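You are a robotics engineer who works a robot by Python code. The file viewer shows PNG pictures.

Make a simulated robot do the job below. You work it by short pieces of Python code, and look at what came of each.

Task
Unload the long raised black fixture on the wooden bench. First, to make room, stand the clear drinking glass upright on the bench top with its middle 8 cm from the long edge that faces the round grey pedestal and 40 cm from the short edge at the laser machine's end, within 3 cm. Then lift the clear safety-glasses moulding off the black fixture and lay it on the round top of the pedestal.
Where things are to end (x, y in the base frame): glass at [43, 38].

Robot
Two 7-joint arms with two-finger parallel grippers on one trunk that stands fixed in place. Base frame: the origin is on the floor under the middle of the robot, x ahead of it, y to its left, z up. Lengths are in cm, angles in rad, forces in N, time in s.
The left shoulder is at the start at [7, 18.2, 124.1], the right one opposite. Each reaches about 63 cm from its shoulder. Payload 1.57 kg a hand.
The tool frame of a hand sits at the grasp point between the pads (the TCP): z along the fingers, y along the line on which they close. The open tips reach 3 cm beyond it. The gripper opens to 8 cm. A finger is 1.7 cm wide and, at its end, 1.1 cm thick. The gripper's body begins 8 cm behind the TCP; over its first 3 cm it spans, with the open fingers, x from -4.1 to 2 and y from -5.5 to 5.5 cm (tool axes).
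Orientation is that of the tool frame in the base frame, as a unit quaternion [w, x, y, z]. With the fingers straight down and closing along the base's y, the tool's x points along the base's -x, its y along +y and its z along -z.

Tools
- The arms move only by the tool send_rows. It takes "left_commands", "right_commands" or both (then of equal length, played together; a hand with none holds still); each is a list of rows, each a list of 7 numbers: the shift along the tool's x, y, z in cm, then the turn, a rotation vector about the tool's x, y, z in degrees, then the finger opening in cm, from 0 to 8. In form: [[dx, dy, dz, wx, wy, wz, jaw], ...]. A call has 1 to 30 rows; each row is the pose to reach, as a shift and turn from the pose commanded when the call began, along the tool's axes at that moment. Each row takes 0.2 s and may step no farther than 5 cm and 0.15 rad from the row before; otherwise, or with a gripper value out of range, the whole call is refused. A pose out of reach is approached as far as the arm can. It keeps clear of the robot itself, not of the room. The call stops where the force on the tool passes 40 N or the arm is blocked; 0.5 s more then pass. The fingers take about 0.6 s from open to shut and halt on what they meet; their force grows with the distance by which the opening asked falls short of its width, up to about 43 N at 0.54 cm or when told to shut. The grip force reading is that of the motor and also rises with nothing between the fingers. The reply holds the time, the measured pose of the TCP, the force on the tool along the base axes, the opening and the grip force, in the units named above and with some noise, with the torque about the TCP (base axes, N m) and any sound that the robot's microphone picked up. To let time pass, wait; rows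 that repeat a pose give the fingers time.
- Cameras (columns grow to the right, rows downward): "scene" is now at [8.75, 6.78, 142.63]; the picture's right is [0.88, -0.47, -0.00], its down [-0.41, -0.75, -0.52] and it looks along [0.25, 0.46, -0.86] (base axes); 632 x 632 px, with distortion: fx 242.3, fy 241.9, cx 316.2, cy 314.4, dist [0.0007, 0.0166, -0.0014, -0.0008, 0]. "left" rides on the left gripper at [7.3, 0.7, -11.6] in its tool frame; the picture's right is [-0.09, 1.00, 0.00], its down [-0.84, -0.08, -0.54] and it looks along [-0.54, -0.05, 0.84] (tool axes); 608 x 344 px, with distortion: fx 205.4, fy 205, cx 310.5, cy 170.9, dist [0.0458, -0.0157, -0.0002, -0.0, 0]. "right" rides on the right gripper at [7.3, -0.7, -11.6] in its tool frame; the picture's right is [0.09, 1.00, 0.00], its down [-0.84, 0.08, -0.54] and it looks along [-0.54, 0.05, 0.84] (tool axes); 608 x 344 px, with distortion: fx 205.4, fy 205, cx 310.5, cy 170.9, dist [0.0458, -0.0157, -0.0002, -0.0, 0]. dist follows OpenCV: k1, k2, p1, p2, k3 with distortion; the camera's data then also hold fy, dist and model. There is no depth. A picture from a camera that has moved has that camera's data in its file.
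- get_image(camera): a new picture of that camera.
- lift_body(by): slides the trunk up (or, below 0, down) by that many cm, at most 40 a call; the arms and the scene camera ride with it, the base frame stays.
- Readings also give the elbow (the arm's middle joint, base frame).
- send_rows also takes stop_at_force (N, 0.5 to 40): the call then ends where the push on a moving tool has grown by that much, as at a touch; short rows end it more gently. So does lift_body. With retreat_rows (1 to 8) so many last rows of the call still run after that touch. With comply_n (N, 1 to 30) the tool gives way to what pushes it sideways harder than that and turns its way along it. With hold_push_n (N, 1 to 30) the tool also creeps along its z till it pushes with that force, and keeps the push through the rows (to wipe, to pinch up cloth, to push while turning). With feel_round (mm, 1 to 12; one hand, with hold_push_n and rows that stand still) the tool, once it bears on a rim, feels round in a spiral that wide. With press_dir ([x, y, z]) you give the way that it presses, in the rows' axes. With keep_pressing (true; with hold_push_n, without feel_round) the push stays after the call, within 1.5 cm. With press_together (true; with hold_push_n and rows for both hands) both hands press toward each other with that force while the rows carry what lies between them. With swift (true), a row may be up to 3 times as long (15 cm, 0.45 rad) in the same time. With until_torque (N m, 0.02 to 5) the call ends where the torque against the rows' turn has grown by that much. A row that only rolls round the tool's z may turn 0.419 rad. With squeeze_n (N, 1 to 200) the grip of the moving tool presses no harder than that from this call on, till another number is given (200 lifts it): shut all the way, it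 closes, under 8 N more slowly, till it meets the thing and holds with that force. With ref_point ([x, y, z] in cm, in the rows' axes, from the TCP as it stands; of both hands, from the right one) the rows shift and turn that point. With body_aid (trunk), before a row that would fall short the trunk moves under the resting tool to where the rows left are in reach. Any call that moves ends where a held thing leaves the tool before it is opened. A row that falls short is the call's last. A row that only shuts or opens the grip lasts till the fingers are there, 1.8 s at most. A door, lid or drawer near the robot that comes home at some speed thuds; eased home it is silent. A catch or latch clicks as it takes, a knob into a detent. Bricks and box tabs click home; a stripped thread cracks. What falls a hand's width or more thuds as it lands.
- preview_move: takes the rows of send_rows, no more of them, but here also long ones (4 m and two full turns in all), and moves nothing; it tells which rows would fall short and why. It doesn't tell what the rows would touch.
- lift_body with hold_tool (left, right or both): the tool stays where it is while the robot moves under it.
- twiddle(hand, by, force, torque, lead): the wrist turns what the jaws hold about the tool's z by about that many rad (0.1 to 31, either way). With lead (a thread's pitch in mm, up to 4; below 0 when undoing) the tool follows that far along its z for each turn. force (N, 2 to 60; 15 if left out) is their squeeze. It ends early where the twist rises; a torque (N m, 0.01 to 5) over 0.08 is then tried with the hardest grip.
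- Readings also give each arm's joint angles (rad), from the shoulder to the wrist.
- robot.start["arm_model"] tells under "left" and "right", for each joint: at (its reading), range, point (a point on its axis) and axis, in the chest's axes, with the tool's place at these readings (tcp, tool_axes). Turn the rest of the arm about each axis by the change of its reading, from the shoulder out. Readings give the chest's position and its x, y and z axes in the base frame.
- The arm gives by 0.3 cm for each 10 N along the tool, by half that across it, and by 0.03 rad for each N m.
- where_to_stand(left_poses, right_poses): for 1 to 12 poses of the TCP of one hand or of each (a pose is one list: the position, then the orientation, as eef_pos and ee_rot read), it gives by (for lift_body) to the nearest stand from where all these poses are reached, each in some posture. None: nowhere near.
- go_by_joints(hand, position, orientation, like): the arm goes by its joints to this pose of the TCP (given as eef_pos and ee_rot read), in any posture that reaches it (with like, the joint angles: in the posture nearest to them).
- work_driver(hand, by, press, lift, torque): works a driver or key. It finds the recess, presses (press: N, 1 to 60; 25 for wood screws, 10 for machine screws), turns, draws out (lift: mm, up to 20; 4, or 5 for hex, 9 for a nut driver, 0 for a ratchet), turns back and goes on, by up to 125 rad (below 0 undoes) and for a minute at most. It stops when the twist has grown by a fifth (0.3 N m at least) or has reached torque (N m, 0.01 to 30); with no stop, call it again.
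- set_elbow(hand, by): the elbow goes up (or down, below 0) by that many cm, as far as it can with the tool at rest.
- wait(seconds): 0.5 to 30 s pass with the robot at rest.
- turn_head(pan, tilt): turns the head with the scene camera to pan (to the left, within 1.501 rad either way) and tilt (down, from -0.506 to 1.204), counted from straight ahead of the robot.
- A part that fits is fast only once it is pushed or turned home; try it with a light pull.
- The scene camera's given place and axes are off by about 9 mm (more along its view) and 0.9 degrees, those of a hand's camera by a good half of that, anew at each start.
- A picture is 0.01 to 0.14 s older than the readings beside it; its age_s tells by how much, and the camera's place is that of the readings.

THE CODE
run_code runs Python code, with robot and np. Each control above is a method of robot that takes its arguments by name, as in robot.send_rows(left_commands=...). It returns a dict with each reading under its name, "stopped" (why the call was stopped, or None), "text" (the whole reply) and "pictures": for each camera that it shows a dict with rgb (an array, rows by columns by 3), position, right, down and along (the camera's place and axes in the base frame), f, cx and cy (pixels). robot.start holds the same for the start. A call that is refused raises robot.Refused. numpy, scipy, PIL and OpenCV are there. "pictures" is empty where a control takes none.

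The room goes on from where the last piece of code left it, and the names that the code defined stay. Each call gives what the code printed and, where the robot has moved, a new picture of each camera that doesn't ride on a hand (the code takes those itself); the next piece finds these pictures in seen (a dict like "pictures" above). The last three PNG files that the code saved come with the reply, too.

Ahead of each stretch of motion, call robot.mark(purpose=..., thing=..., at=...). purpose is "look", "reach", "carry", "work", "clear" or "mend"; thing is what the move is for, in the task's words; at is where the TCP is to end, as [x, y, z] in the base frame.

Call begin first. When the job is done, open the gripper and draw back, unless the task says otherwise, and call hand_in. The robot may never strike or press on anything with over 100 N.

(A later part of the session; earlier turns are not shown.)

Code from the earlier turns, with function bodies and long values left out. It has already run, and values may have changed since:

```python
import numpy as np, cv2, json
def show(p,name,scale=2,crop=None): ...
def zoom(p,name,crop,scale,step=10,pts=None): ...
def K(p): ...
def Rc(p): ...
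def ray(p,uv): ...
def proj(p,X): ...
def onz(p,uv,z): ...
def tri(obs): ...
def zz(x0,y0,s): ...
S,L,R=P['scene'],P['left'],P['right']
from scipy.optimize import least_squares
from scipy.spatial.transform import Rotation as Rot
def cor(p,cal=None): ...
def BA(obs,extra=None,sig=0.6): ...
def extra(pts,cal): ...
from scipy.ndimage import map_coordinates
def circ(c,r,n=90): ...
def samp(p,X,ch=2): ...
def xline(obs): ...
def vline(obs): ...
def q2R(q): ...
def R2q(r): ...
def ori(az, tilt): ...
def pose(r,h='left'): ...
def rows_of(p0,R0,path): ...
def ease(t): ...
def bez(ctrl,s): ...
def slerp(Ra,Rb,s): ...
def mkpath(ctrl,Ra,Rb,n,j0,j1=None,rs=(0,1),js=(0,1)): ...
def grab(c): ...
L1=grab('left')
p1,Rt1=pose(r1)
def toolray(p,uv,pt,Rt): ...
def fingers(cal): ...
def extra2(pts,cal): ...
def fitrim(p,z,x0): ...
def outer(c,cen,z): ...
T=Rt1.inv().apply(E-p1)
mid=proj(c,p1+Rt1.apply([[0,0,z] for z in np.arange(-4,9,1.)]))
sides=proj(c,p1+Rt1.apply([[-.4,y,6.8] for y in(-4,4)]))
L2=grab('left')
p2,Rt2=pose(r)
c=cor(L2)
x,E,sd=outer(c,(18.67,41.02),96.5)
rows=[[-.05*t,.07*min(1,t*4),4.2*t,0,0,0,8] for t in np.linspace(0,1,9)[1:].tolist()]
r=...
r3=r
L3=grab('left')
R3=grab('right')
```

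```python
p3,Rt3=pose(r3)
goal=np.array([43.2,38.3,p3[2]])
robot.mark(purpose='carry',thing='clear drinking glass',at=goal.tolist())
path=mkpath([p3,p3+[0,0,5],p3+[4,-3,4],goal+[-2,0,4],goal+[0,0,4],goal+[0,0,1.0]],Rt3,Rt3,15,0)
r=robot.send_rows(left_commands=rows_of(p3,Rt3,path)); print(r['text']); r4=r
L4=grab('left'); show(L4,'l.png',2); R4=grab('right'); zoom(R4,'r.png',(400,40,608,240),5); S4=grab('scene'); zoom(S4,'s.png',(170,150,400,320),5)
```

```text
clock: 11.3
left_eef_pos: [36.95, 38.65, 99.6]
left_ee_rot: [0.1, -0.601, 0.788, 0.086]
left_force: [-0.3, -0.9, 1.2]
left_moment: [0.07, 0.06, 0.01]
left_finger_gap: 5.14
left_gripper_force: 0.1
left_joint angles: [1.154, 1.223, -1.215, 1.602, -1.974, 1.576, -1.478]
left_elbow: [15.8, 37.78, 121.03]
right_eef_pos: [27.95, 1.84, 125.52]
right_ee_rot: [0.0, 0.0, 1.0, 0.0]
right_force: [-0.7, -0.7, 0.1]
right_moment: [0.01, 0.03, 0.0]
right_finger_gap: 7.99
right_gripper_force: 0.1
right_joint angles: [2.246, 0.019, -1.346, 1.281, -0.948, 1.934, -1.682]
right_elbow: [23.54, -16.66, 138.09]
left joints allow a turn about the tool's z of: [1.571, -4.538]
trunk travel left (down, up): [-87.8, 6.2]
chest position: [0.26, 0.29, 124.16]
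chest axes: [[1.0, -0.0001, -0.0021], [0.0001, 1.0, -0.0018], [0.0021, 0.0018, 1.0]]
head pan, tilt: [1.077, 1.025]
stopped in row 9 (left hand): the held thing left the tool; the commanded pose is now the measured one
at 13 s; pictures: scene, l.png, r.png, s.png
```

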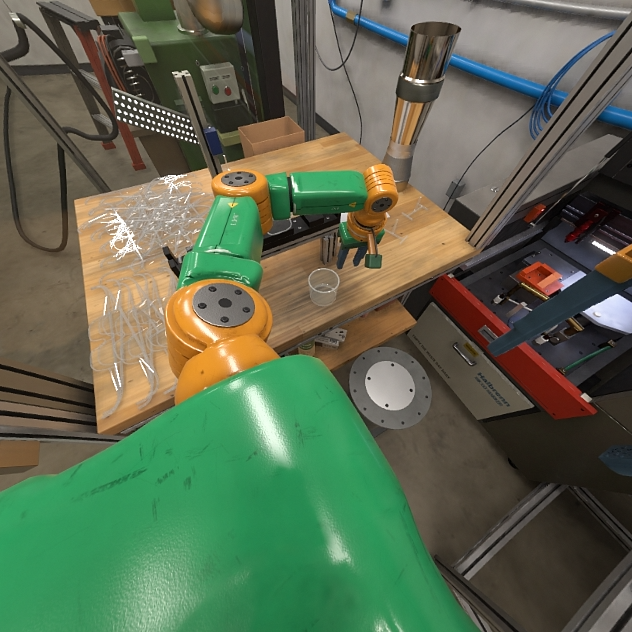

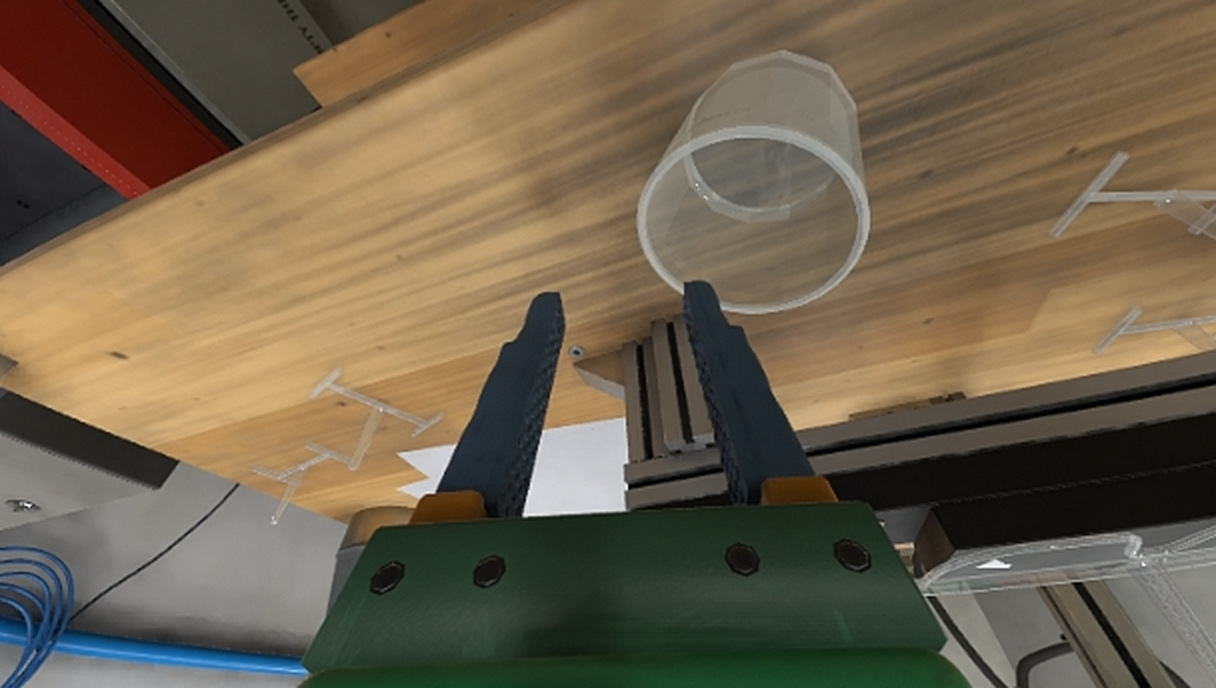

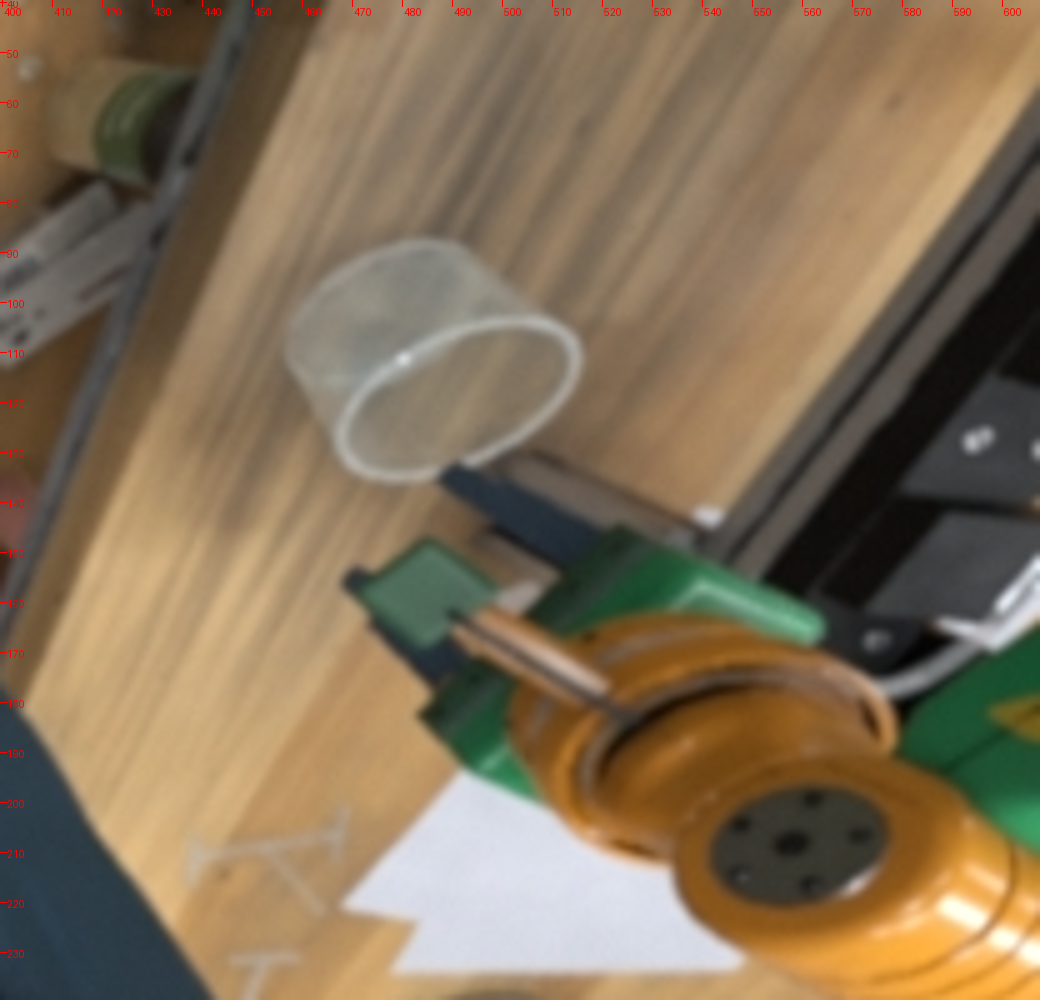

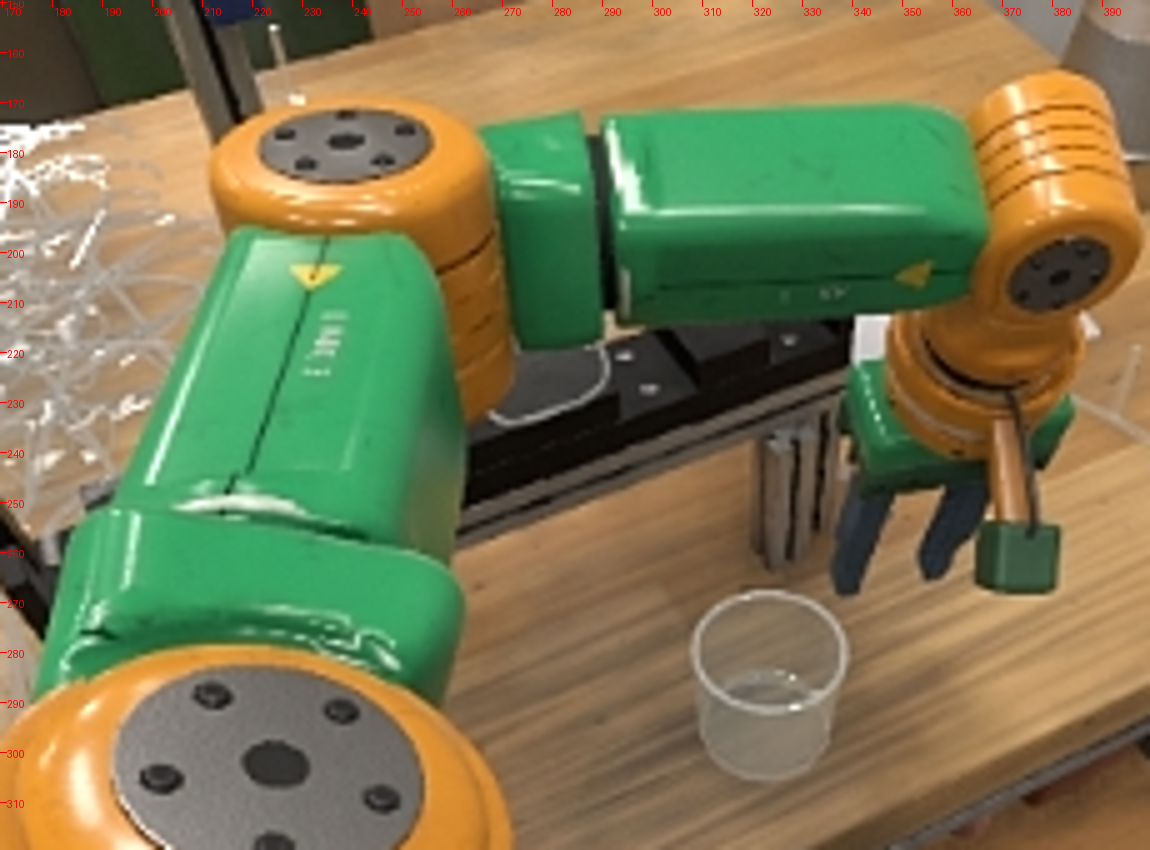

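```python
import time
time.sleep(2)
g=robot.get_image(camera='left');print(g['text'])
L4=grab('left'); zoom(L4,'l.png',(260,10,470,190),5.5); R4=grab('right'); zoom(R4,'r.png',(420,60,560,180),7); S4=grab('scene'); zoom(S4,'s.png',(290,240,380,320),10)
```

```text
taken
at 14 s; pictures: l.png, r.png, s.png
```

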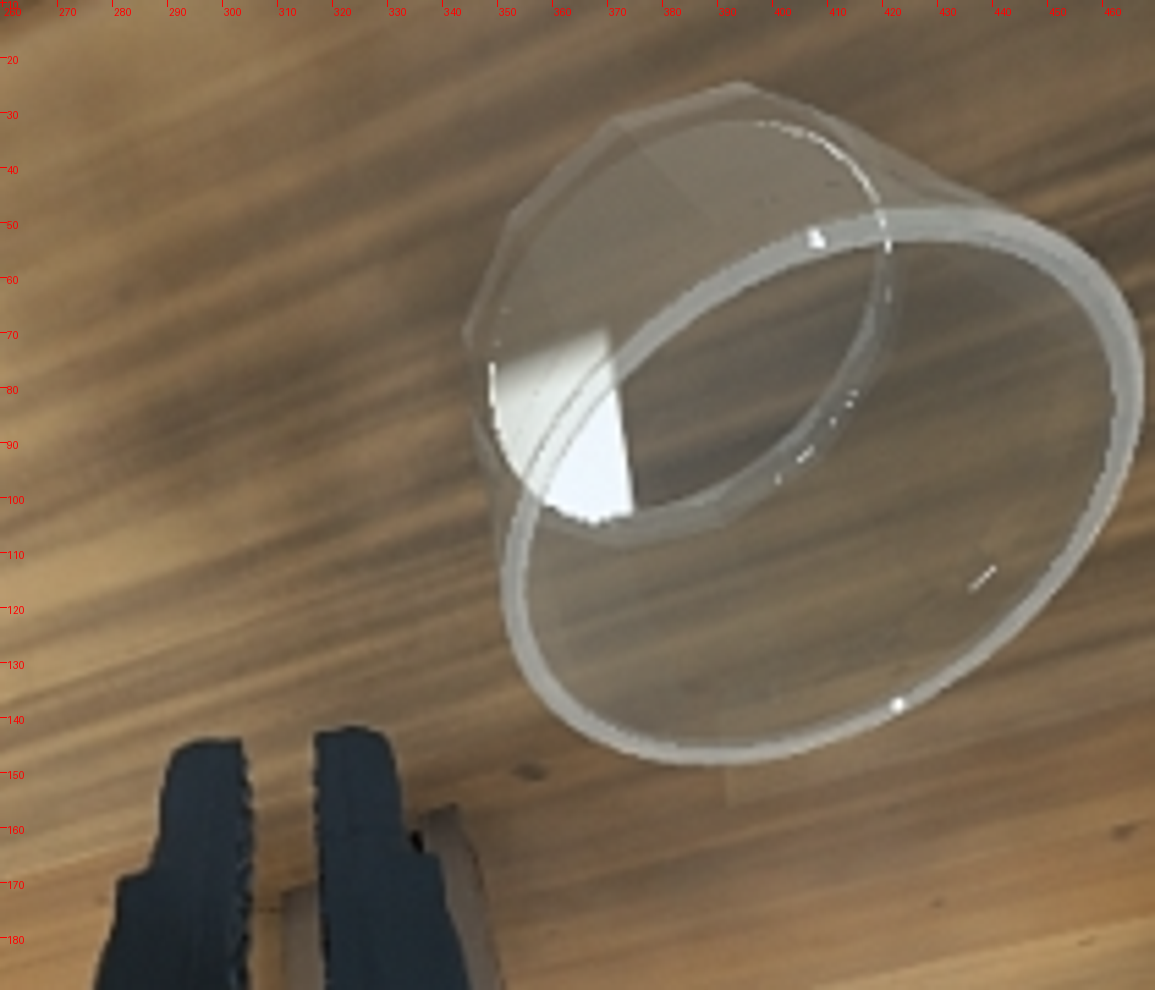

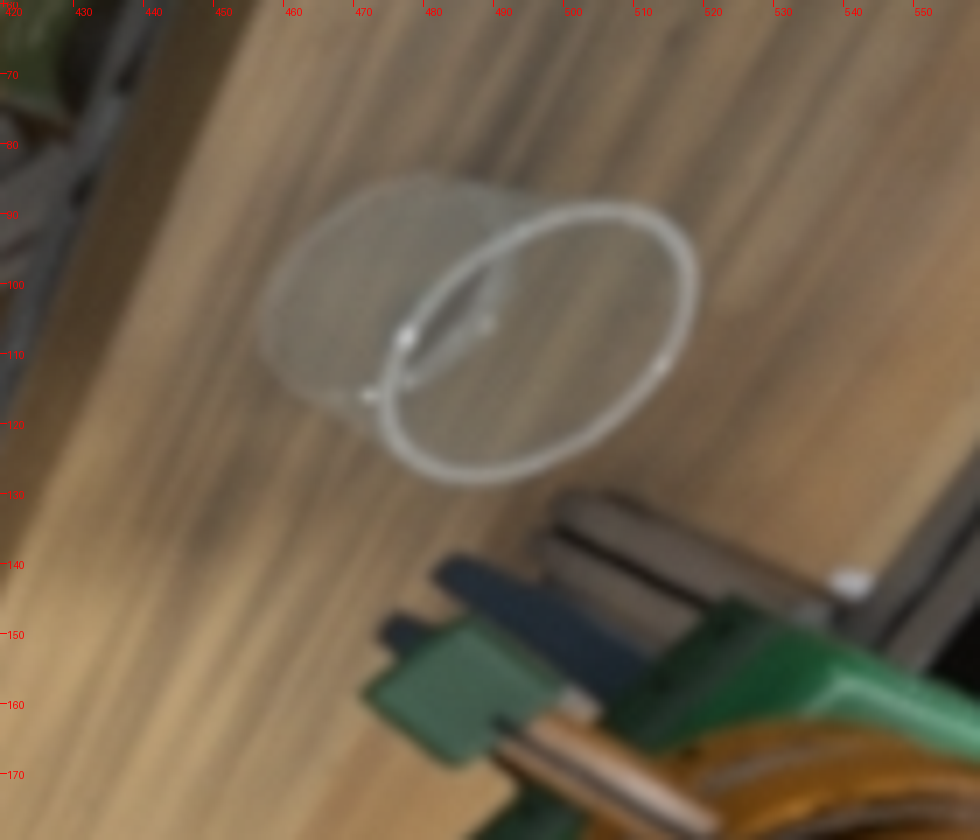

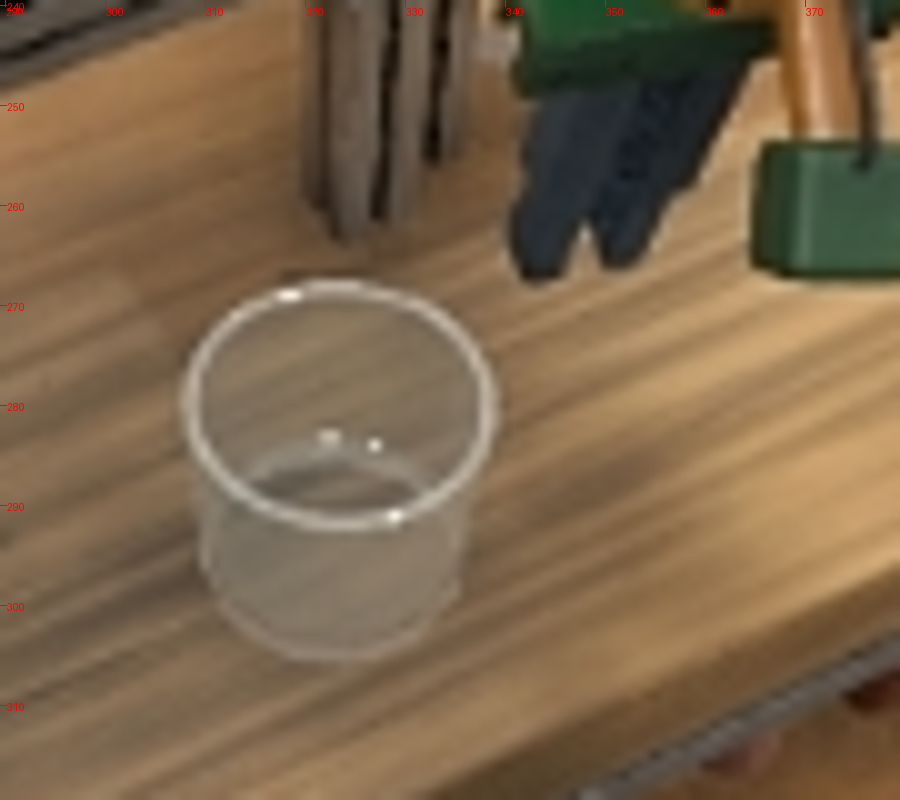

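```python
def fit3d(c,uvs,rad,x0):
    def res(x):
        Rr_=Rot.from_rotvec([x[3],x[4],0]); n=Rr_.apply([0,0,1]); out=[]
        for uv in uvs:
            o,d=ray(c,uv); X=o+d*((x[:3]-o)@n)/(d@n); out.append(np.linalg.norm(X-x[:3])-rad)
        return out
    o=least_squares(res,[*x0,0,0],loss='cauchy',f_scale=.03); return o.x[:3],np.degrees(o.x[3:])
L4=grab('left');p4,Rt4=pose(r4)
for nm,p,g,(pt,Rt) in [('L1',L1,(18.67,41.02),(p1,Rt1)),('L2',L2,(18.67,41.02),(p2,Rt2)),('L3',L3,(18.65,41.1),(p3,Rt3)),('L4',L4,onz(cor(S4),(323.6,279.5),96.5)[:2],(p4,Rt4))]:
    c=cor(p); x,E,sd=outer(c,g,96.5); x,E,sd=outer(c,x[:2],96.5)
    C,tl=fit3d(c,proj(c,E),3.8,[*x[:2],96.5]); print(nm,x,round(sd,2),C,tl,Rt.inv().apply(C-pt))
    if nm=='L3': E3=E;C3=C
c=cor(L3)
mk=[p3+Rt3.apply([xx,y,z]) for y in(-3.64,3.64) for z in(-1,0,1,2,3) for xx in (0,)]
zoom(L3,'l.png',(215,70,405,240),6,pts=np.vstack([proj(c,E3),proj(c,mk)]))
zoom(L4,'l2.png',(240,120,390,280),6)
```

```text
L1 [18.67 41.01  3.8 ] 0.13 [18.69 41.04 96.45] [ 0.28 -0.25] [-0.45 -0.28  6.87]
L2 [18.57 41.11  3.84] 0.12 [18.55 41.01 96.61] [-0.    0.03] [-0.14  0.16  3.27]
L3 [18.59 41.16  3.84] 0.07 [18.57 41.04 96.6 ] [0.07 0.21] [-0.09  0.01 -0.93]
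L4 [29.59 38.24  3.83] 0.11 [29.61 38.18 96.57] [0.48 0.18] [3.12 6.91 2.41]
at 14 s; pictures: l.png, l2.png
```

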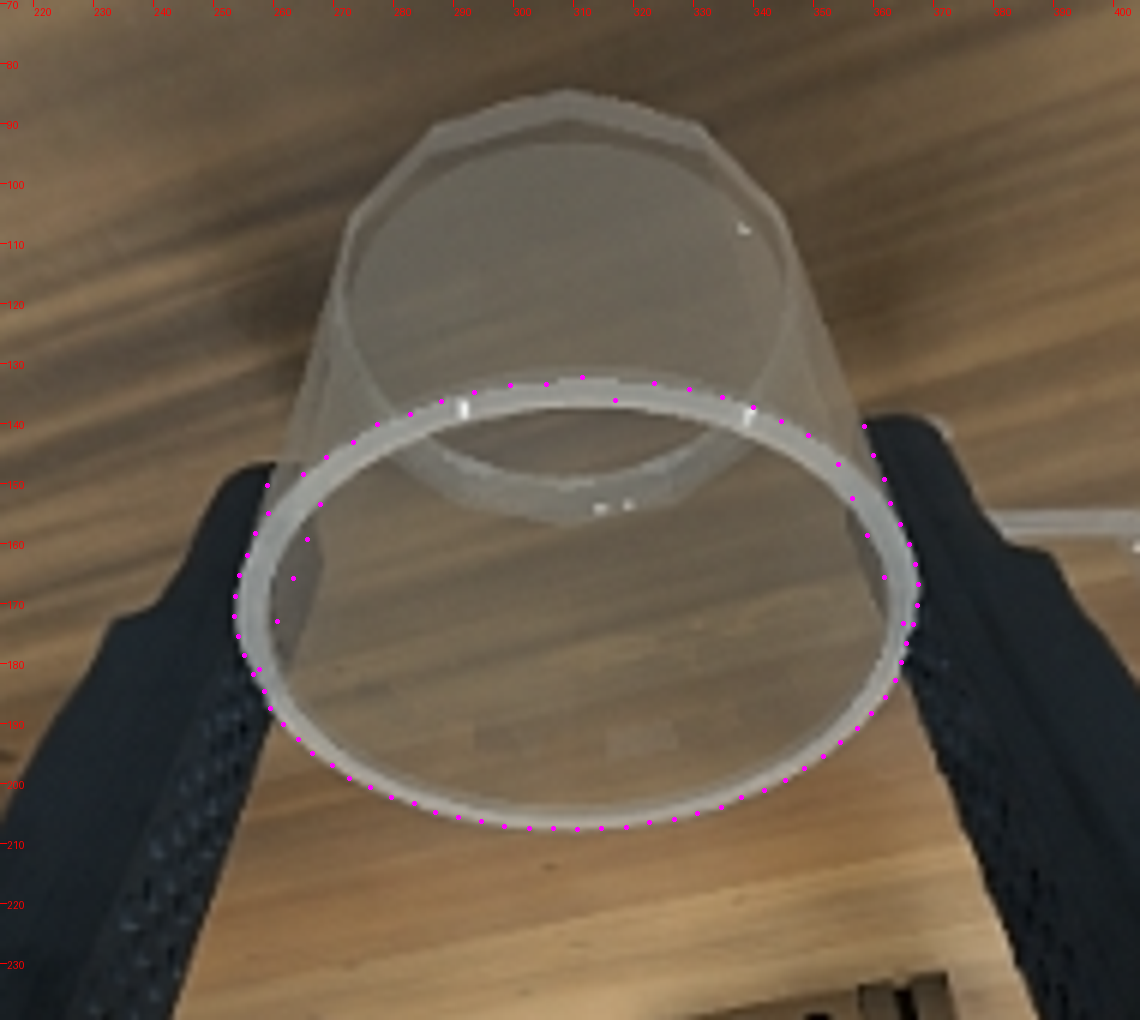

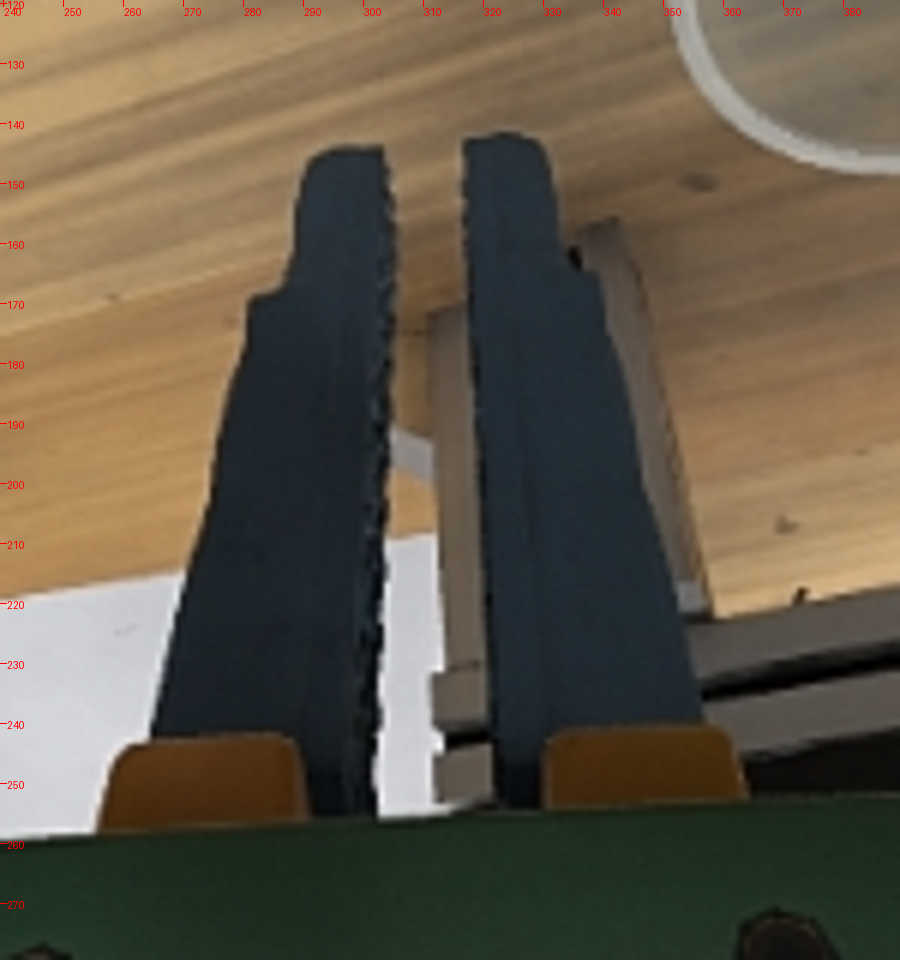

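```python
z3=zz(215,70,6)
print([np.linalg.norm(onz(cor(L3),z3(*u),90)[:2]-[18.58,41.06]).round(2) for u in [(567,90),(700,125),(785,217),(435,128),(350,230)]])
Rg2=ori(75,9); rim=np.array([29.6,38.2,96.55]); zt=Rg2.apply([0,0,1])
aim=rim+Rg2.apply([-.05,0,0])
pre2=aim-3.9*zt; G2=aim+2.0*zt
path=mkpath([p4,p4+[0,-.5,3.5],pre2-3*zt,pre2],Rt4,Rg2,9,1.2,8,js=(0.1,0.7))
ext=[(G2,Rg2,8),(G2+[13.6,0,1.5],Rg2,8),(G2+[13.6,0,-.3],Rg2,8)]
pv=robot.preview_move(left_commands=rows_of(p4,Rt4,path+ext))['text'];print(pv)
if 'every row' in pv:
    robot.mark(purpose='mend',thing='clear drinking glass',at=G2.tolist())
    r=robot.send_rows(left_commands=rows_of(p4,Rt4,path)); print(r['text']); r5=r
    L5=grab('left'); p5,Rt5=pose(r); c=cor(L5)
    x,E,sd=outer(c,rim[:2],96.55); C,tl=fit3d(c,proj(c,E),3.8,[*x[:2],96.5]); print(x,C,tl,Rt5.inv().apply(C-p5))
    zoom(L5,'l.png',(215,70,405,220),6,pts=proj(c,E))
```

```text
[np.float64(3.4), np.float64(3.42), np.float64(3.46), np.float64(3.37), np.float64(3.34)]
every row is in reach
clock: 16.4
left_eef_pos: [29.41, 37.61, 100.2]
left_ee_rot: [0.066, -0.606, 0.791, 0.044]
left_force: [-0.4, -0.2, 0.3]
left_moment: [0.02, 0.02, 0.06]
left_finger_gap: 8.0
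left_gripper_force: 0.1
left_joint angles: [1.07, 1.585, -1.21, 1.988, -1.784, 1.454, -1.405]
left_elbow: [8.95, 40.0, 123.84]
right_eef_pos: [27.93, 1.85, 125.53]
right_ee_rot: [0.0, 0.0, 1.0, 0.0]
right_force: [0.6, 0.3, -0.2]
right_moment: [0.0, -0.02, 0.0]
right_finger_gap: 7.99
right_gripper_force: 0.1
right_joint angles: [2.246, 0.021, -1.346, 1.281, -0.948, 1.934, -1.682]
right_elbow: [23.54, -16.66, 138.09]
left joints allow a turn about the tool's z of: [1.571, -4.363]
trunk travel left (down, up): [-87.8, 6.2]
chest position: [0.21, 0.32, 124.17]
chest axes: [[1.0, 0.0, -0.0018], [0.0, 1.0, -0.0021], [0.0018, 0.0021, 1.0]]
head pan, tilt: [1.077, 1.025]
[29.45 38.19  3.8 ] [29.46 38.21 96.51] [0.52 0.09] [0.   0.15 3.74]
at 16 s; pictures: scene, l.png
```

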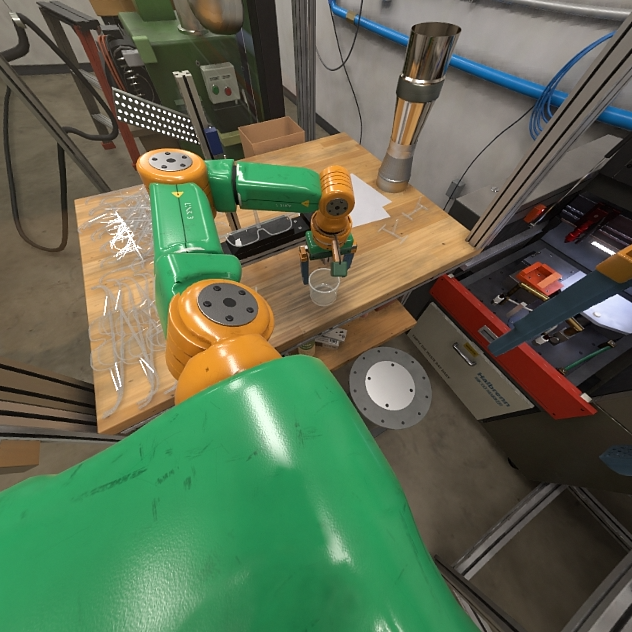

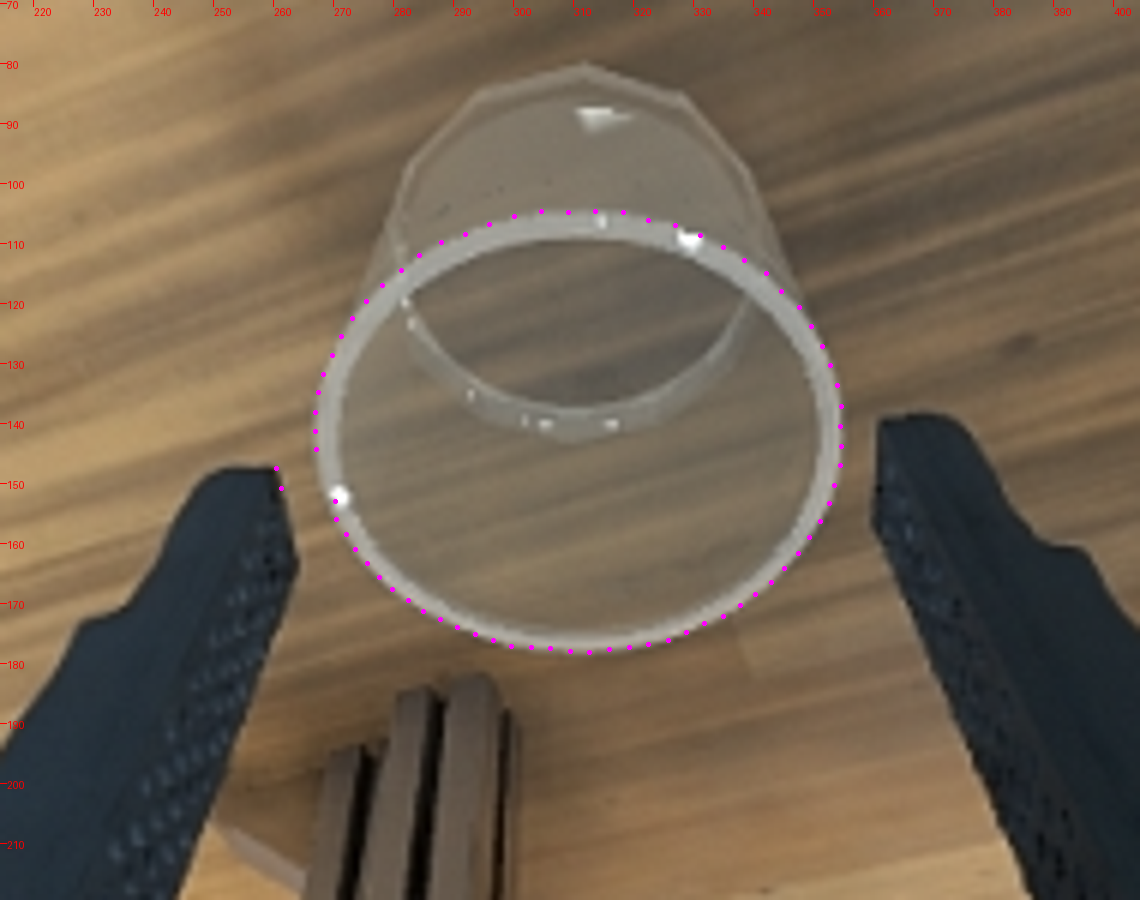

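```python
rows=[[-.15*t,0,5.65*t,0,0,0,8] for t in np.linspace(0,1,12)[1:].tolist()]
r=robot.send_rows(left_commands=rows,stop_at_force=3); print(r['stopped'],r['left_eef_pos'],r['left_force'])
if not r['stopped']:
    r=robot.send_rows(left_commands=[[0,0,0,0,0,0,0]],squeeze_n=32); print(r['text'])
r6=r; L6=grab('left'); p6,Rt6=pose(r); c=cor(L6)
x,E,sd=outer(c,rim[:2],96.55); C,tl=fit3d(c,proj(c,E),3.8,[*x[:2],96.5]); print(x,C,tl,Rt6.inv().apply(C-p6))
zoom(L6,'l.png',(215,70,405,240),6)
```

```text
None [29.58, 38.61, 94.62] [0.4, -0.6, -0.4]
clock: 19.8
left_eef_pos: [29.62, 38.63, 94.67]
left_ee_rot: [0.065, -0.606, 0.791, 0.045]
left_force: [-1.1, -0.2, 0.9]
left_mean force: [-0.35, -0.01, 0.6]
left_moment: [0.01, 0.07, 0.0]
left_finger_gap: 7.34
left_gripper_force: 28.6
left_joint angles: [0.942, 1.515, -1.307, 1.857, -1.88, 1.244, -1.417]
left_elbow: [9.92, 39.98, 122.8]
right_eef_pos: [27.9, 1.83, 125.53]
right_ee_rot: [0.0, 0.0, 1.0, 0.0]
right_force: [-0.5, 0.1, -0.1]
right_mean force: [0.34, -0.18, -0.03]
right_moment: [-0.03, -0.01, -0.02]
right_finger_gap: 7.99
right_gripper_force: 0.1
right_joint angles: [2.246, 0.019, -1.346, 1.279, -0.948, 1.934, -1.684]
right_elbow: [23.76, -16.17, 138.16]
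left joints allow a turn about the tool's z of: [1.571, -4.363]
trunk travel left (down, up): [-87.8, 6.2]
chest position: [0.23, 0.09, 124.05]
chest axes: [[1.0, 0.0, -0.0014], [-0.0001, 1.0, -0.0017], [0.0014, 0.0017, 1.0]]
head pan, tilt: [1.077, 1.025]
[29.57 38.22  3.81] [29.57 38.2  96.58] [-0.03  0.21] [ 0.13 -0.08 -1.95]
at 20 s; pictures: scene, l.png
```

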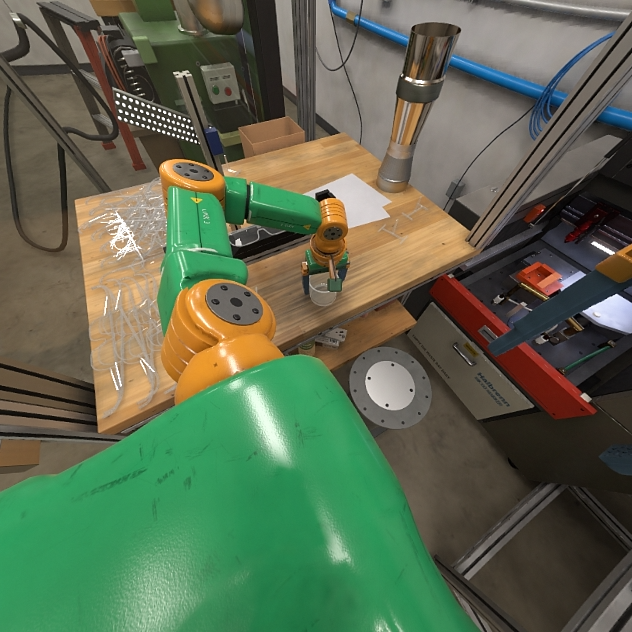

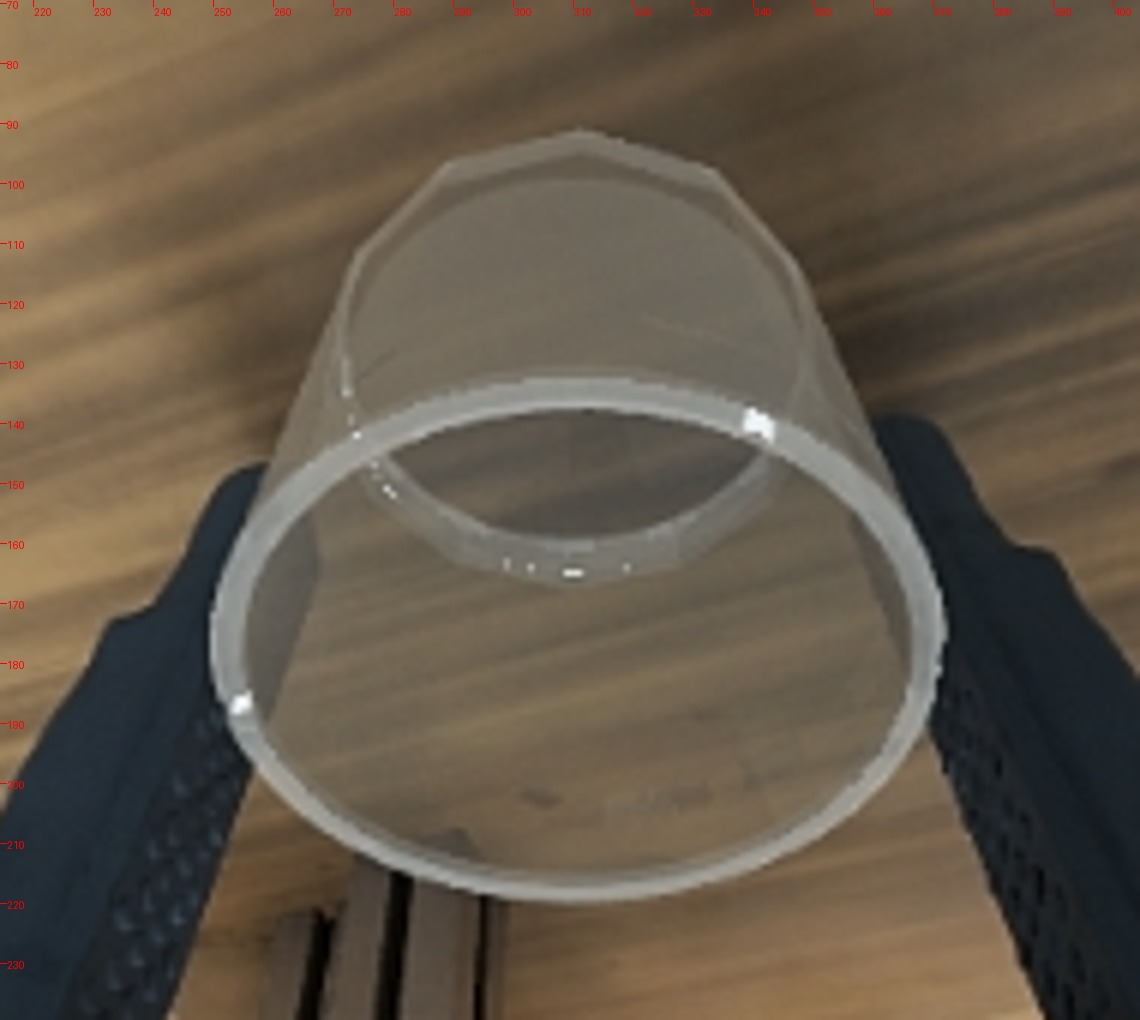

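```python
goal=np.array([43.2,38.55,p6[2]])
robot.mark(purpose='carry',thing='clear drinking glass',at=goal.tolist())
path=mkpath([p6,p6+[0,0,1],p6+[.4,0,1.5]],Rt6,Rt6,4,0)
r=robot.send_rows(left_commands=rows_of(p6,Rt6,path)); print(r['text'])
r7=r; L7=grab('left'); p7,Rt7=pose(r); c=cor(L7)
def rimcheck(Lp,pt,Rt,guess=(.13,-.08,-1.95)):
    c=cor(Lp); g=pt+Rt.apply(guess)
    x,E,sd=outer(c,g[:2],g[2]); C,tl=fit3d(c,proj(c,E),3.8,g); print('rim',C,'tilt',tl,'tool',Rt.inv().apply(C-pt)); return C
rimcheck(L7,p7,Rt7)
zoom(L7,'l.png',(215,70,405,240),6)
```

```text
clock: 20.9
left_eef_pos: [30.22, 38.64, 96.25]
left_ee_rot: [0.065, -0.606, 0.791, 0.044]
left_force: [0.5, 0.0, -1.8]
left_moment: [0.01, -0.02, -0.03]
left_finger_gap: 7.34
left_gripper_force: 28.6
left_joint angles: [0.976, 1.524, -1.271, 1.871, -1.854, 1.307, -1.429]
left_elbow: [9.97, 40.1, 122.99]
right_eef_pos: [27.97, 1.89, 125.52]
right_ee_rot: [0.0, 0.0, 1.0, 0.0]
right_force: [0.0, 0.1, 0.1]
right_moment: [0.03, 0.01, 0.01]
right_finger_gap: 7.99
right_gripper_force: 0.0
right_joint angles: [2.246, 0.021, -1.346, 1.283, -0.948, 1.934, -1.682]
right_elbow: [23.75, -16.68, 137.97]
left joints allow a turn about the tool's z of: [1.571, -4.363]
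trunk travel left (down, up): [-87.8, 6.2]
chest position: [0.29, 0.26, 123.98]
chest axes: [[1.0, 0.0, -0.0023], [0.0, 1.0, -0.0024], [0.0023, 0.0024, 1.0]]
head pan, tilt: [1.077, 1.025]
rim [30.1  38.09 98.12] tilt [0.06 0.2 ] tool [ 0.26 -0.05 -1.94]
at 21 s; pictures: scene, l.png
```

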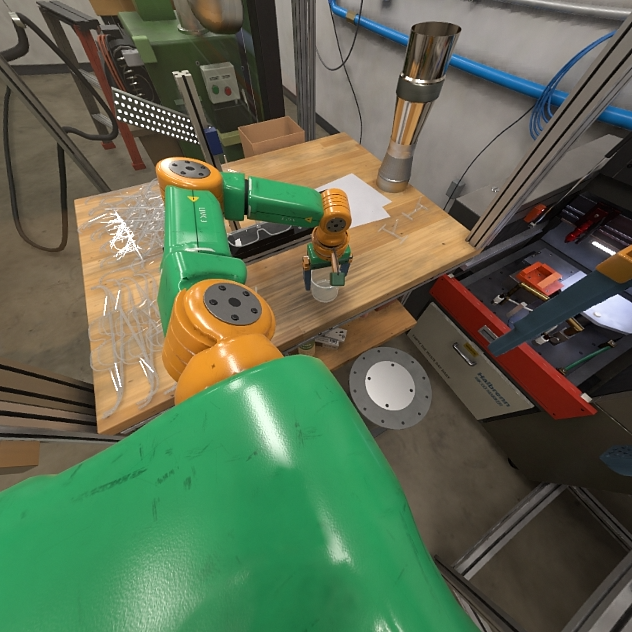

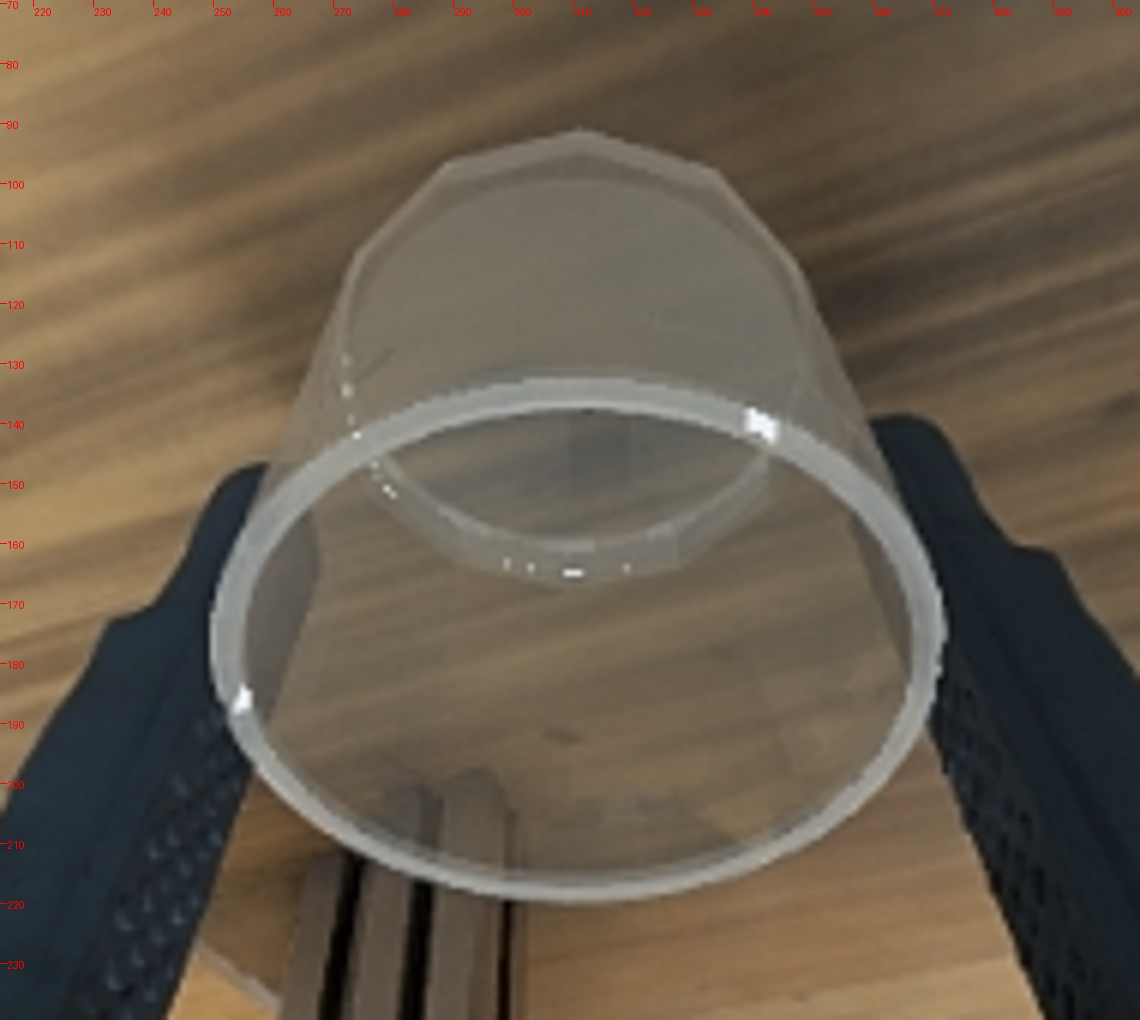

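```python
path=mkpath([p7,p7+[3,0,.3],goal+[-1,0,1.8],goal+[0,0,.7]],Rt7,Rt7,13,0)
r=robot.send_rows(left_commands=rows_of(p7,Rt7,path)); print(r['stopped'],r['left_eef_pos'],r['left_force'],r['left_finger_gap'])
if not r['stopped']:
    pa,Ra=pose(r); La=grab('left'); C=rimcheck(La,pa,Ra)
    if abs(C[2]-pa[2]-1.9)<.3:
        dz=pa[2]-p6[2]+.1
        path=[(pa-[0,0,dz*t],Ra,0) for t in np.linspace(0,1,7)[1:]]
        r=robot.send_rows(left_commands=rows_of(pa,Ra,path),stop_at_force=2.5)
print(r['text']); r8=r; p8,Rt8=pose(r); L8=grab('left'); rimcheck(L8,p8,Rt8); show(L8,'l.png',2)
S8=grab('scene')
```

```text
None [43.2, 38.48, 95.52] [0.3, 1.0, -2.1] 7.34
rim [43.07 38.07 97.2 ] tilt [-0.13  0.04] tool [ 0.16 -0.   -1.72]
clock: 25.3
left_eef_pos: [43.21, 38.54, 94.67]
left_ee_rot: [0.065, -0.606, 0.791, 0.044]
left_force: [-0.4, -0.3, -0.2]
left_moment: [0.02, 0.02, -0.03]
left_finger_gap: 7.34
left_gripper_force: 28.0
left_joint angles: [1.175, 0.864, -1.225, 0.911, -1.95, 1.4, -1.794]
left_elbow: [21.73, 33.29, 118.72]
right_eef_pos: [27.95, 1.84, 125.53]
right_ee_rot: [0.0, 0.0, 1.0, 0.0]
right_force: [0.1, 0.5, 0.0]
right_moment: [0.01, 0.0, 0.01]
right_finger_gap: 7.99
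right_gripper_force: 0.1
right_joint angles: [2.248, 0.021, -1.344, 1.285, -0.946, 1.934, -1.679]
right_elbow: [23.69, -16.49, 138.23]
left joints allow a turn about the tool's z of: [1.222, -4.887]
trunk travel left (down, up): [-87.8, 6.2]
chest position: [0.45, 0.18, 124.04]
chest axes: [[1.0, 0.0, -0.0028], [0.0, 1.0, -0.0018], [0.0028, 0.0018, 1.0]]
head pan, tilt: [1.077, 1.025]
stopped in row 5 (left hand): the force on the tool changed by as much as was asked; the commanded pose now lies on the row's line, as far along as the tool got
rim [43.1  38.14 96.62] tilt [0.05 0.16] tool [ 0.1  -0.02 -1.99]
at 25 s; pictures: scene, l.png
```

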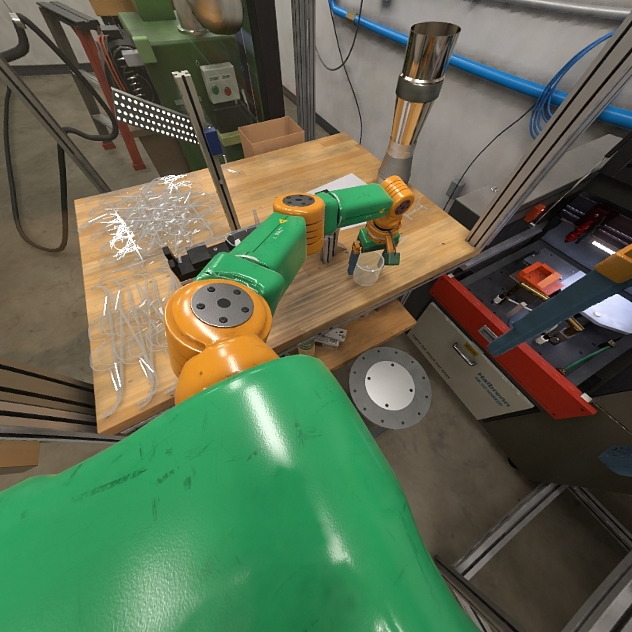

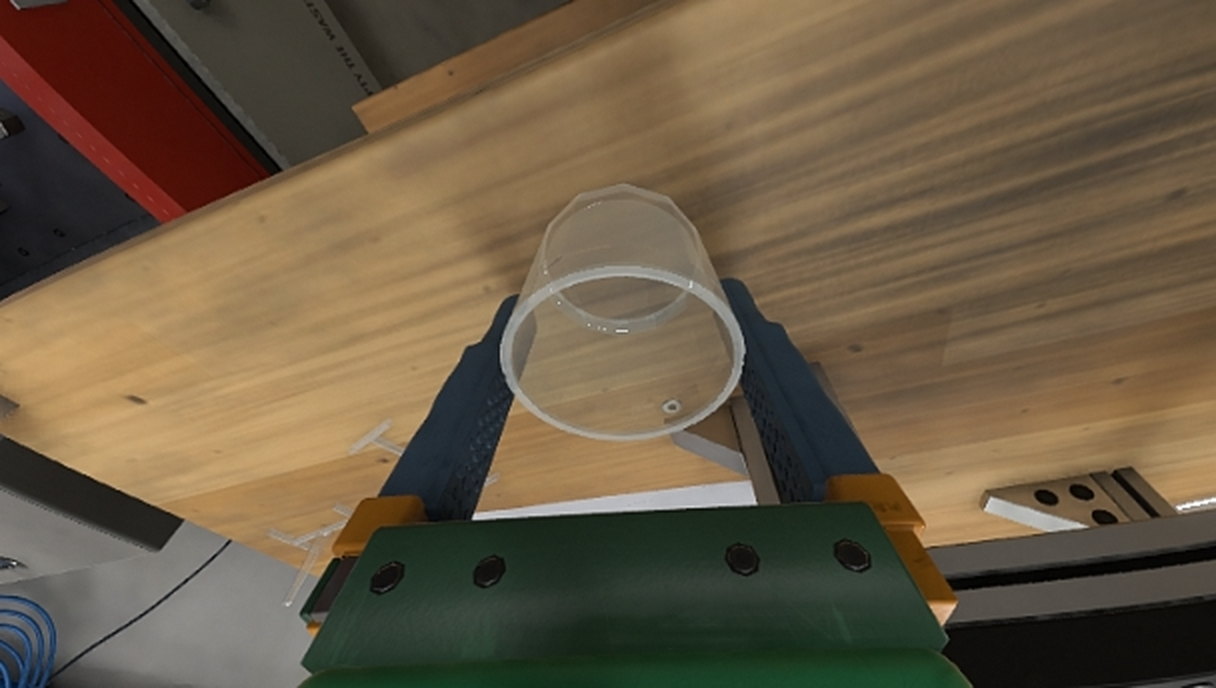

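```python
print('edge',[onz(cor(L8),(u/2,v/2),90) for u,v in [(20,305),(300,180),(560,55)]])
zoom(L4,'l.png',(440,230,608,344),7)
show(L5,'l2.png',2)
zoom(L,'l3.png',(470,25,570,155),9)
```

```text
edge [array([69.62, 30.92, 90.  ]), array([53.08, 30.9 , 90.  ]), array([42.36, 30.65, 90.  ])]
at 25 s; pictures: l.png, l2.png, l3.png
```

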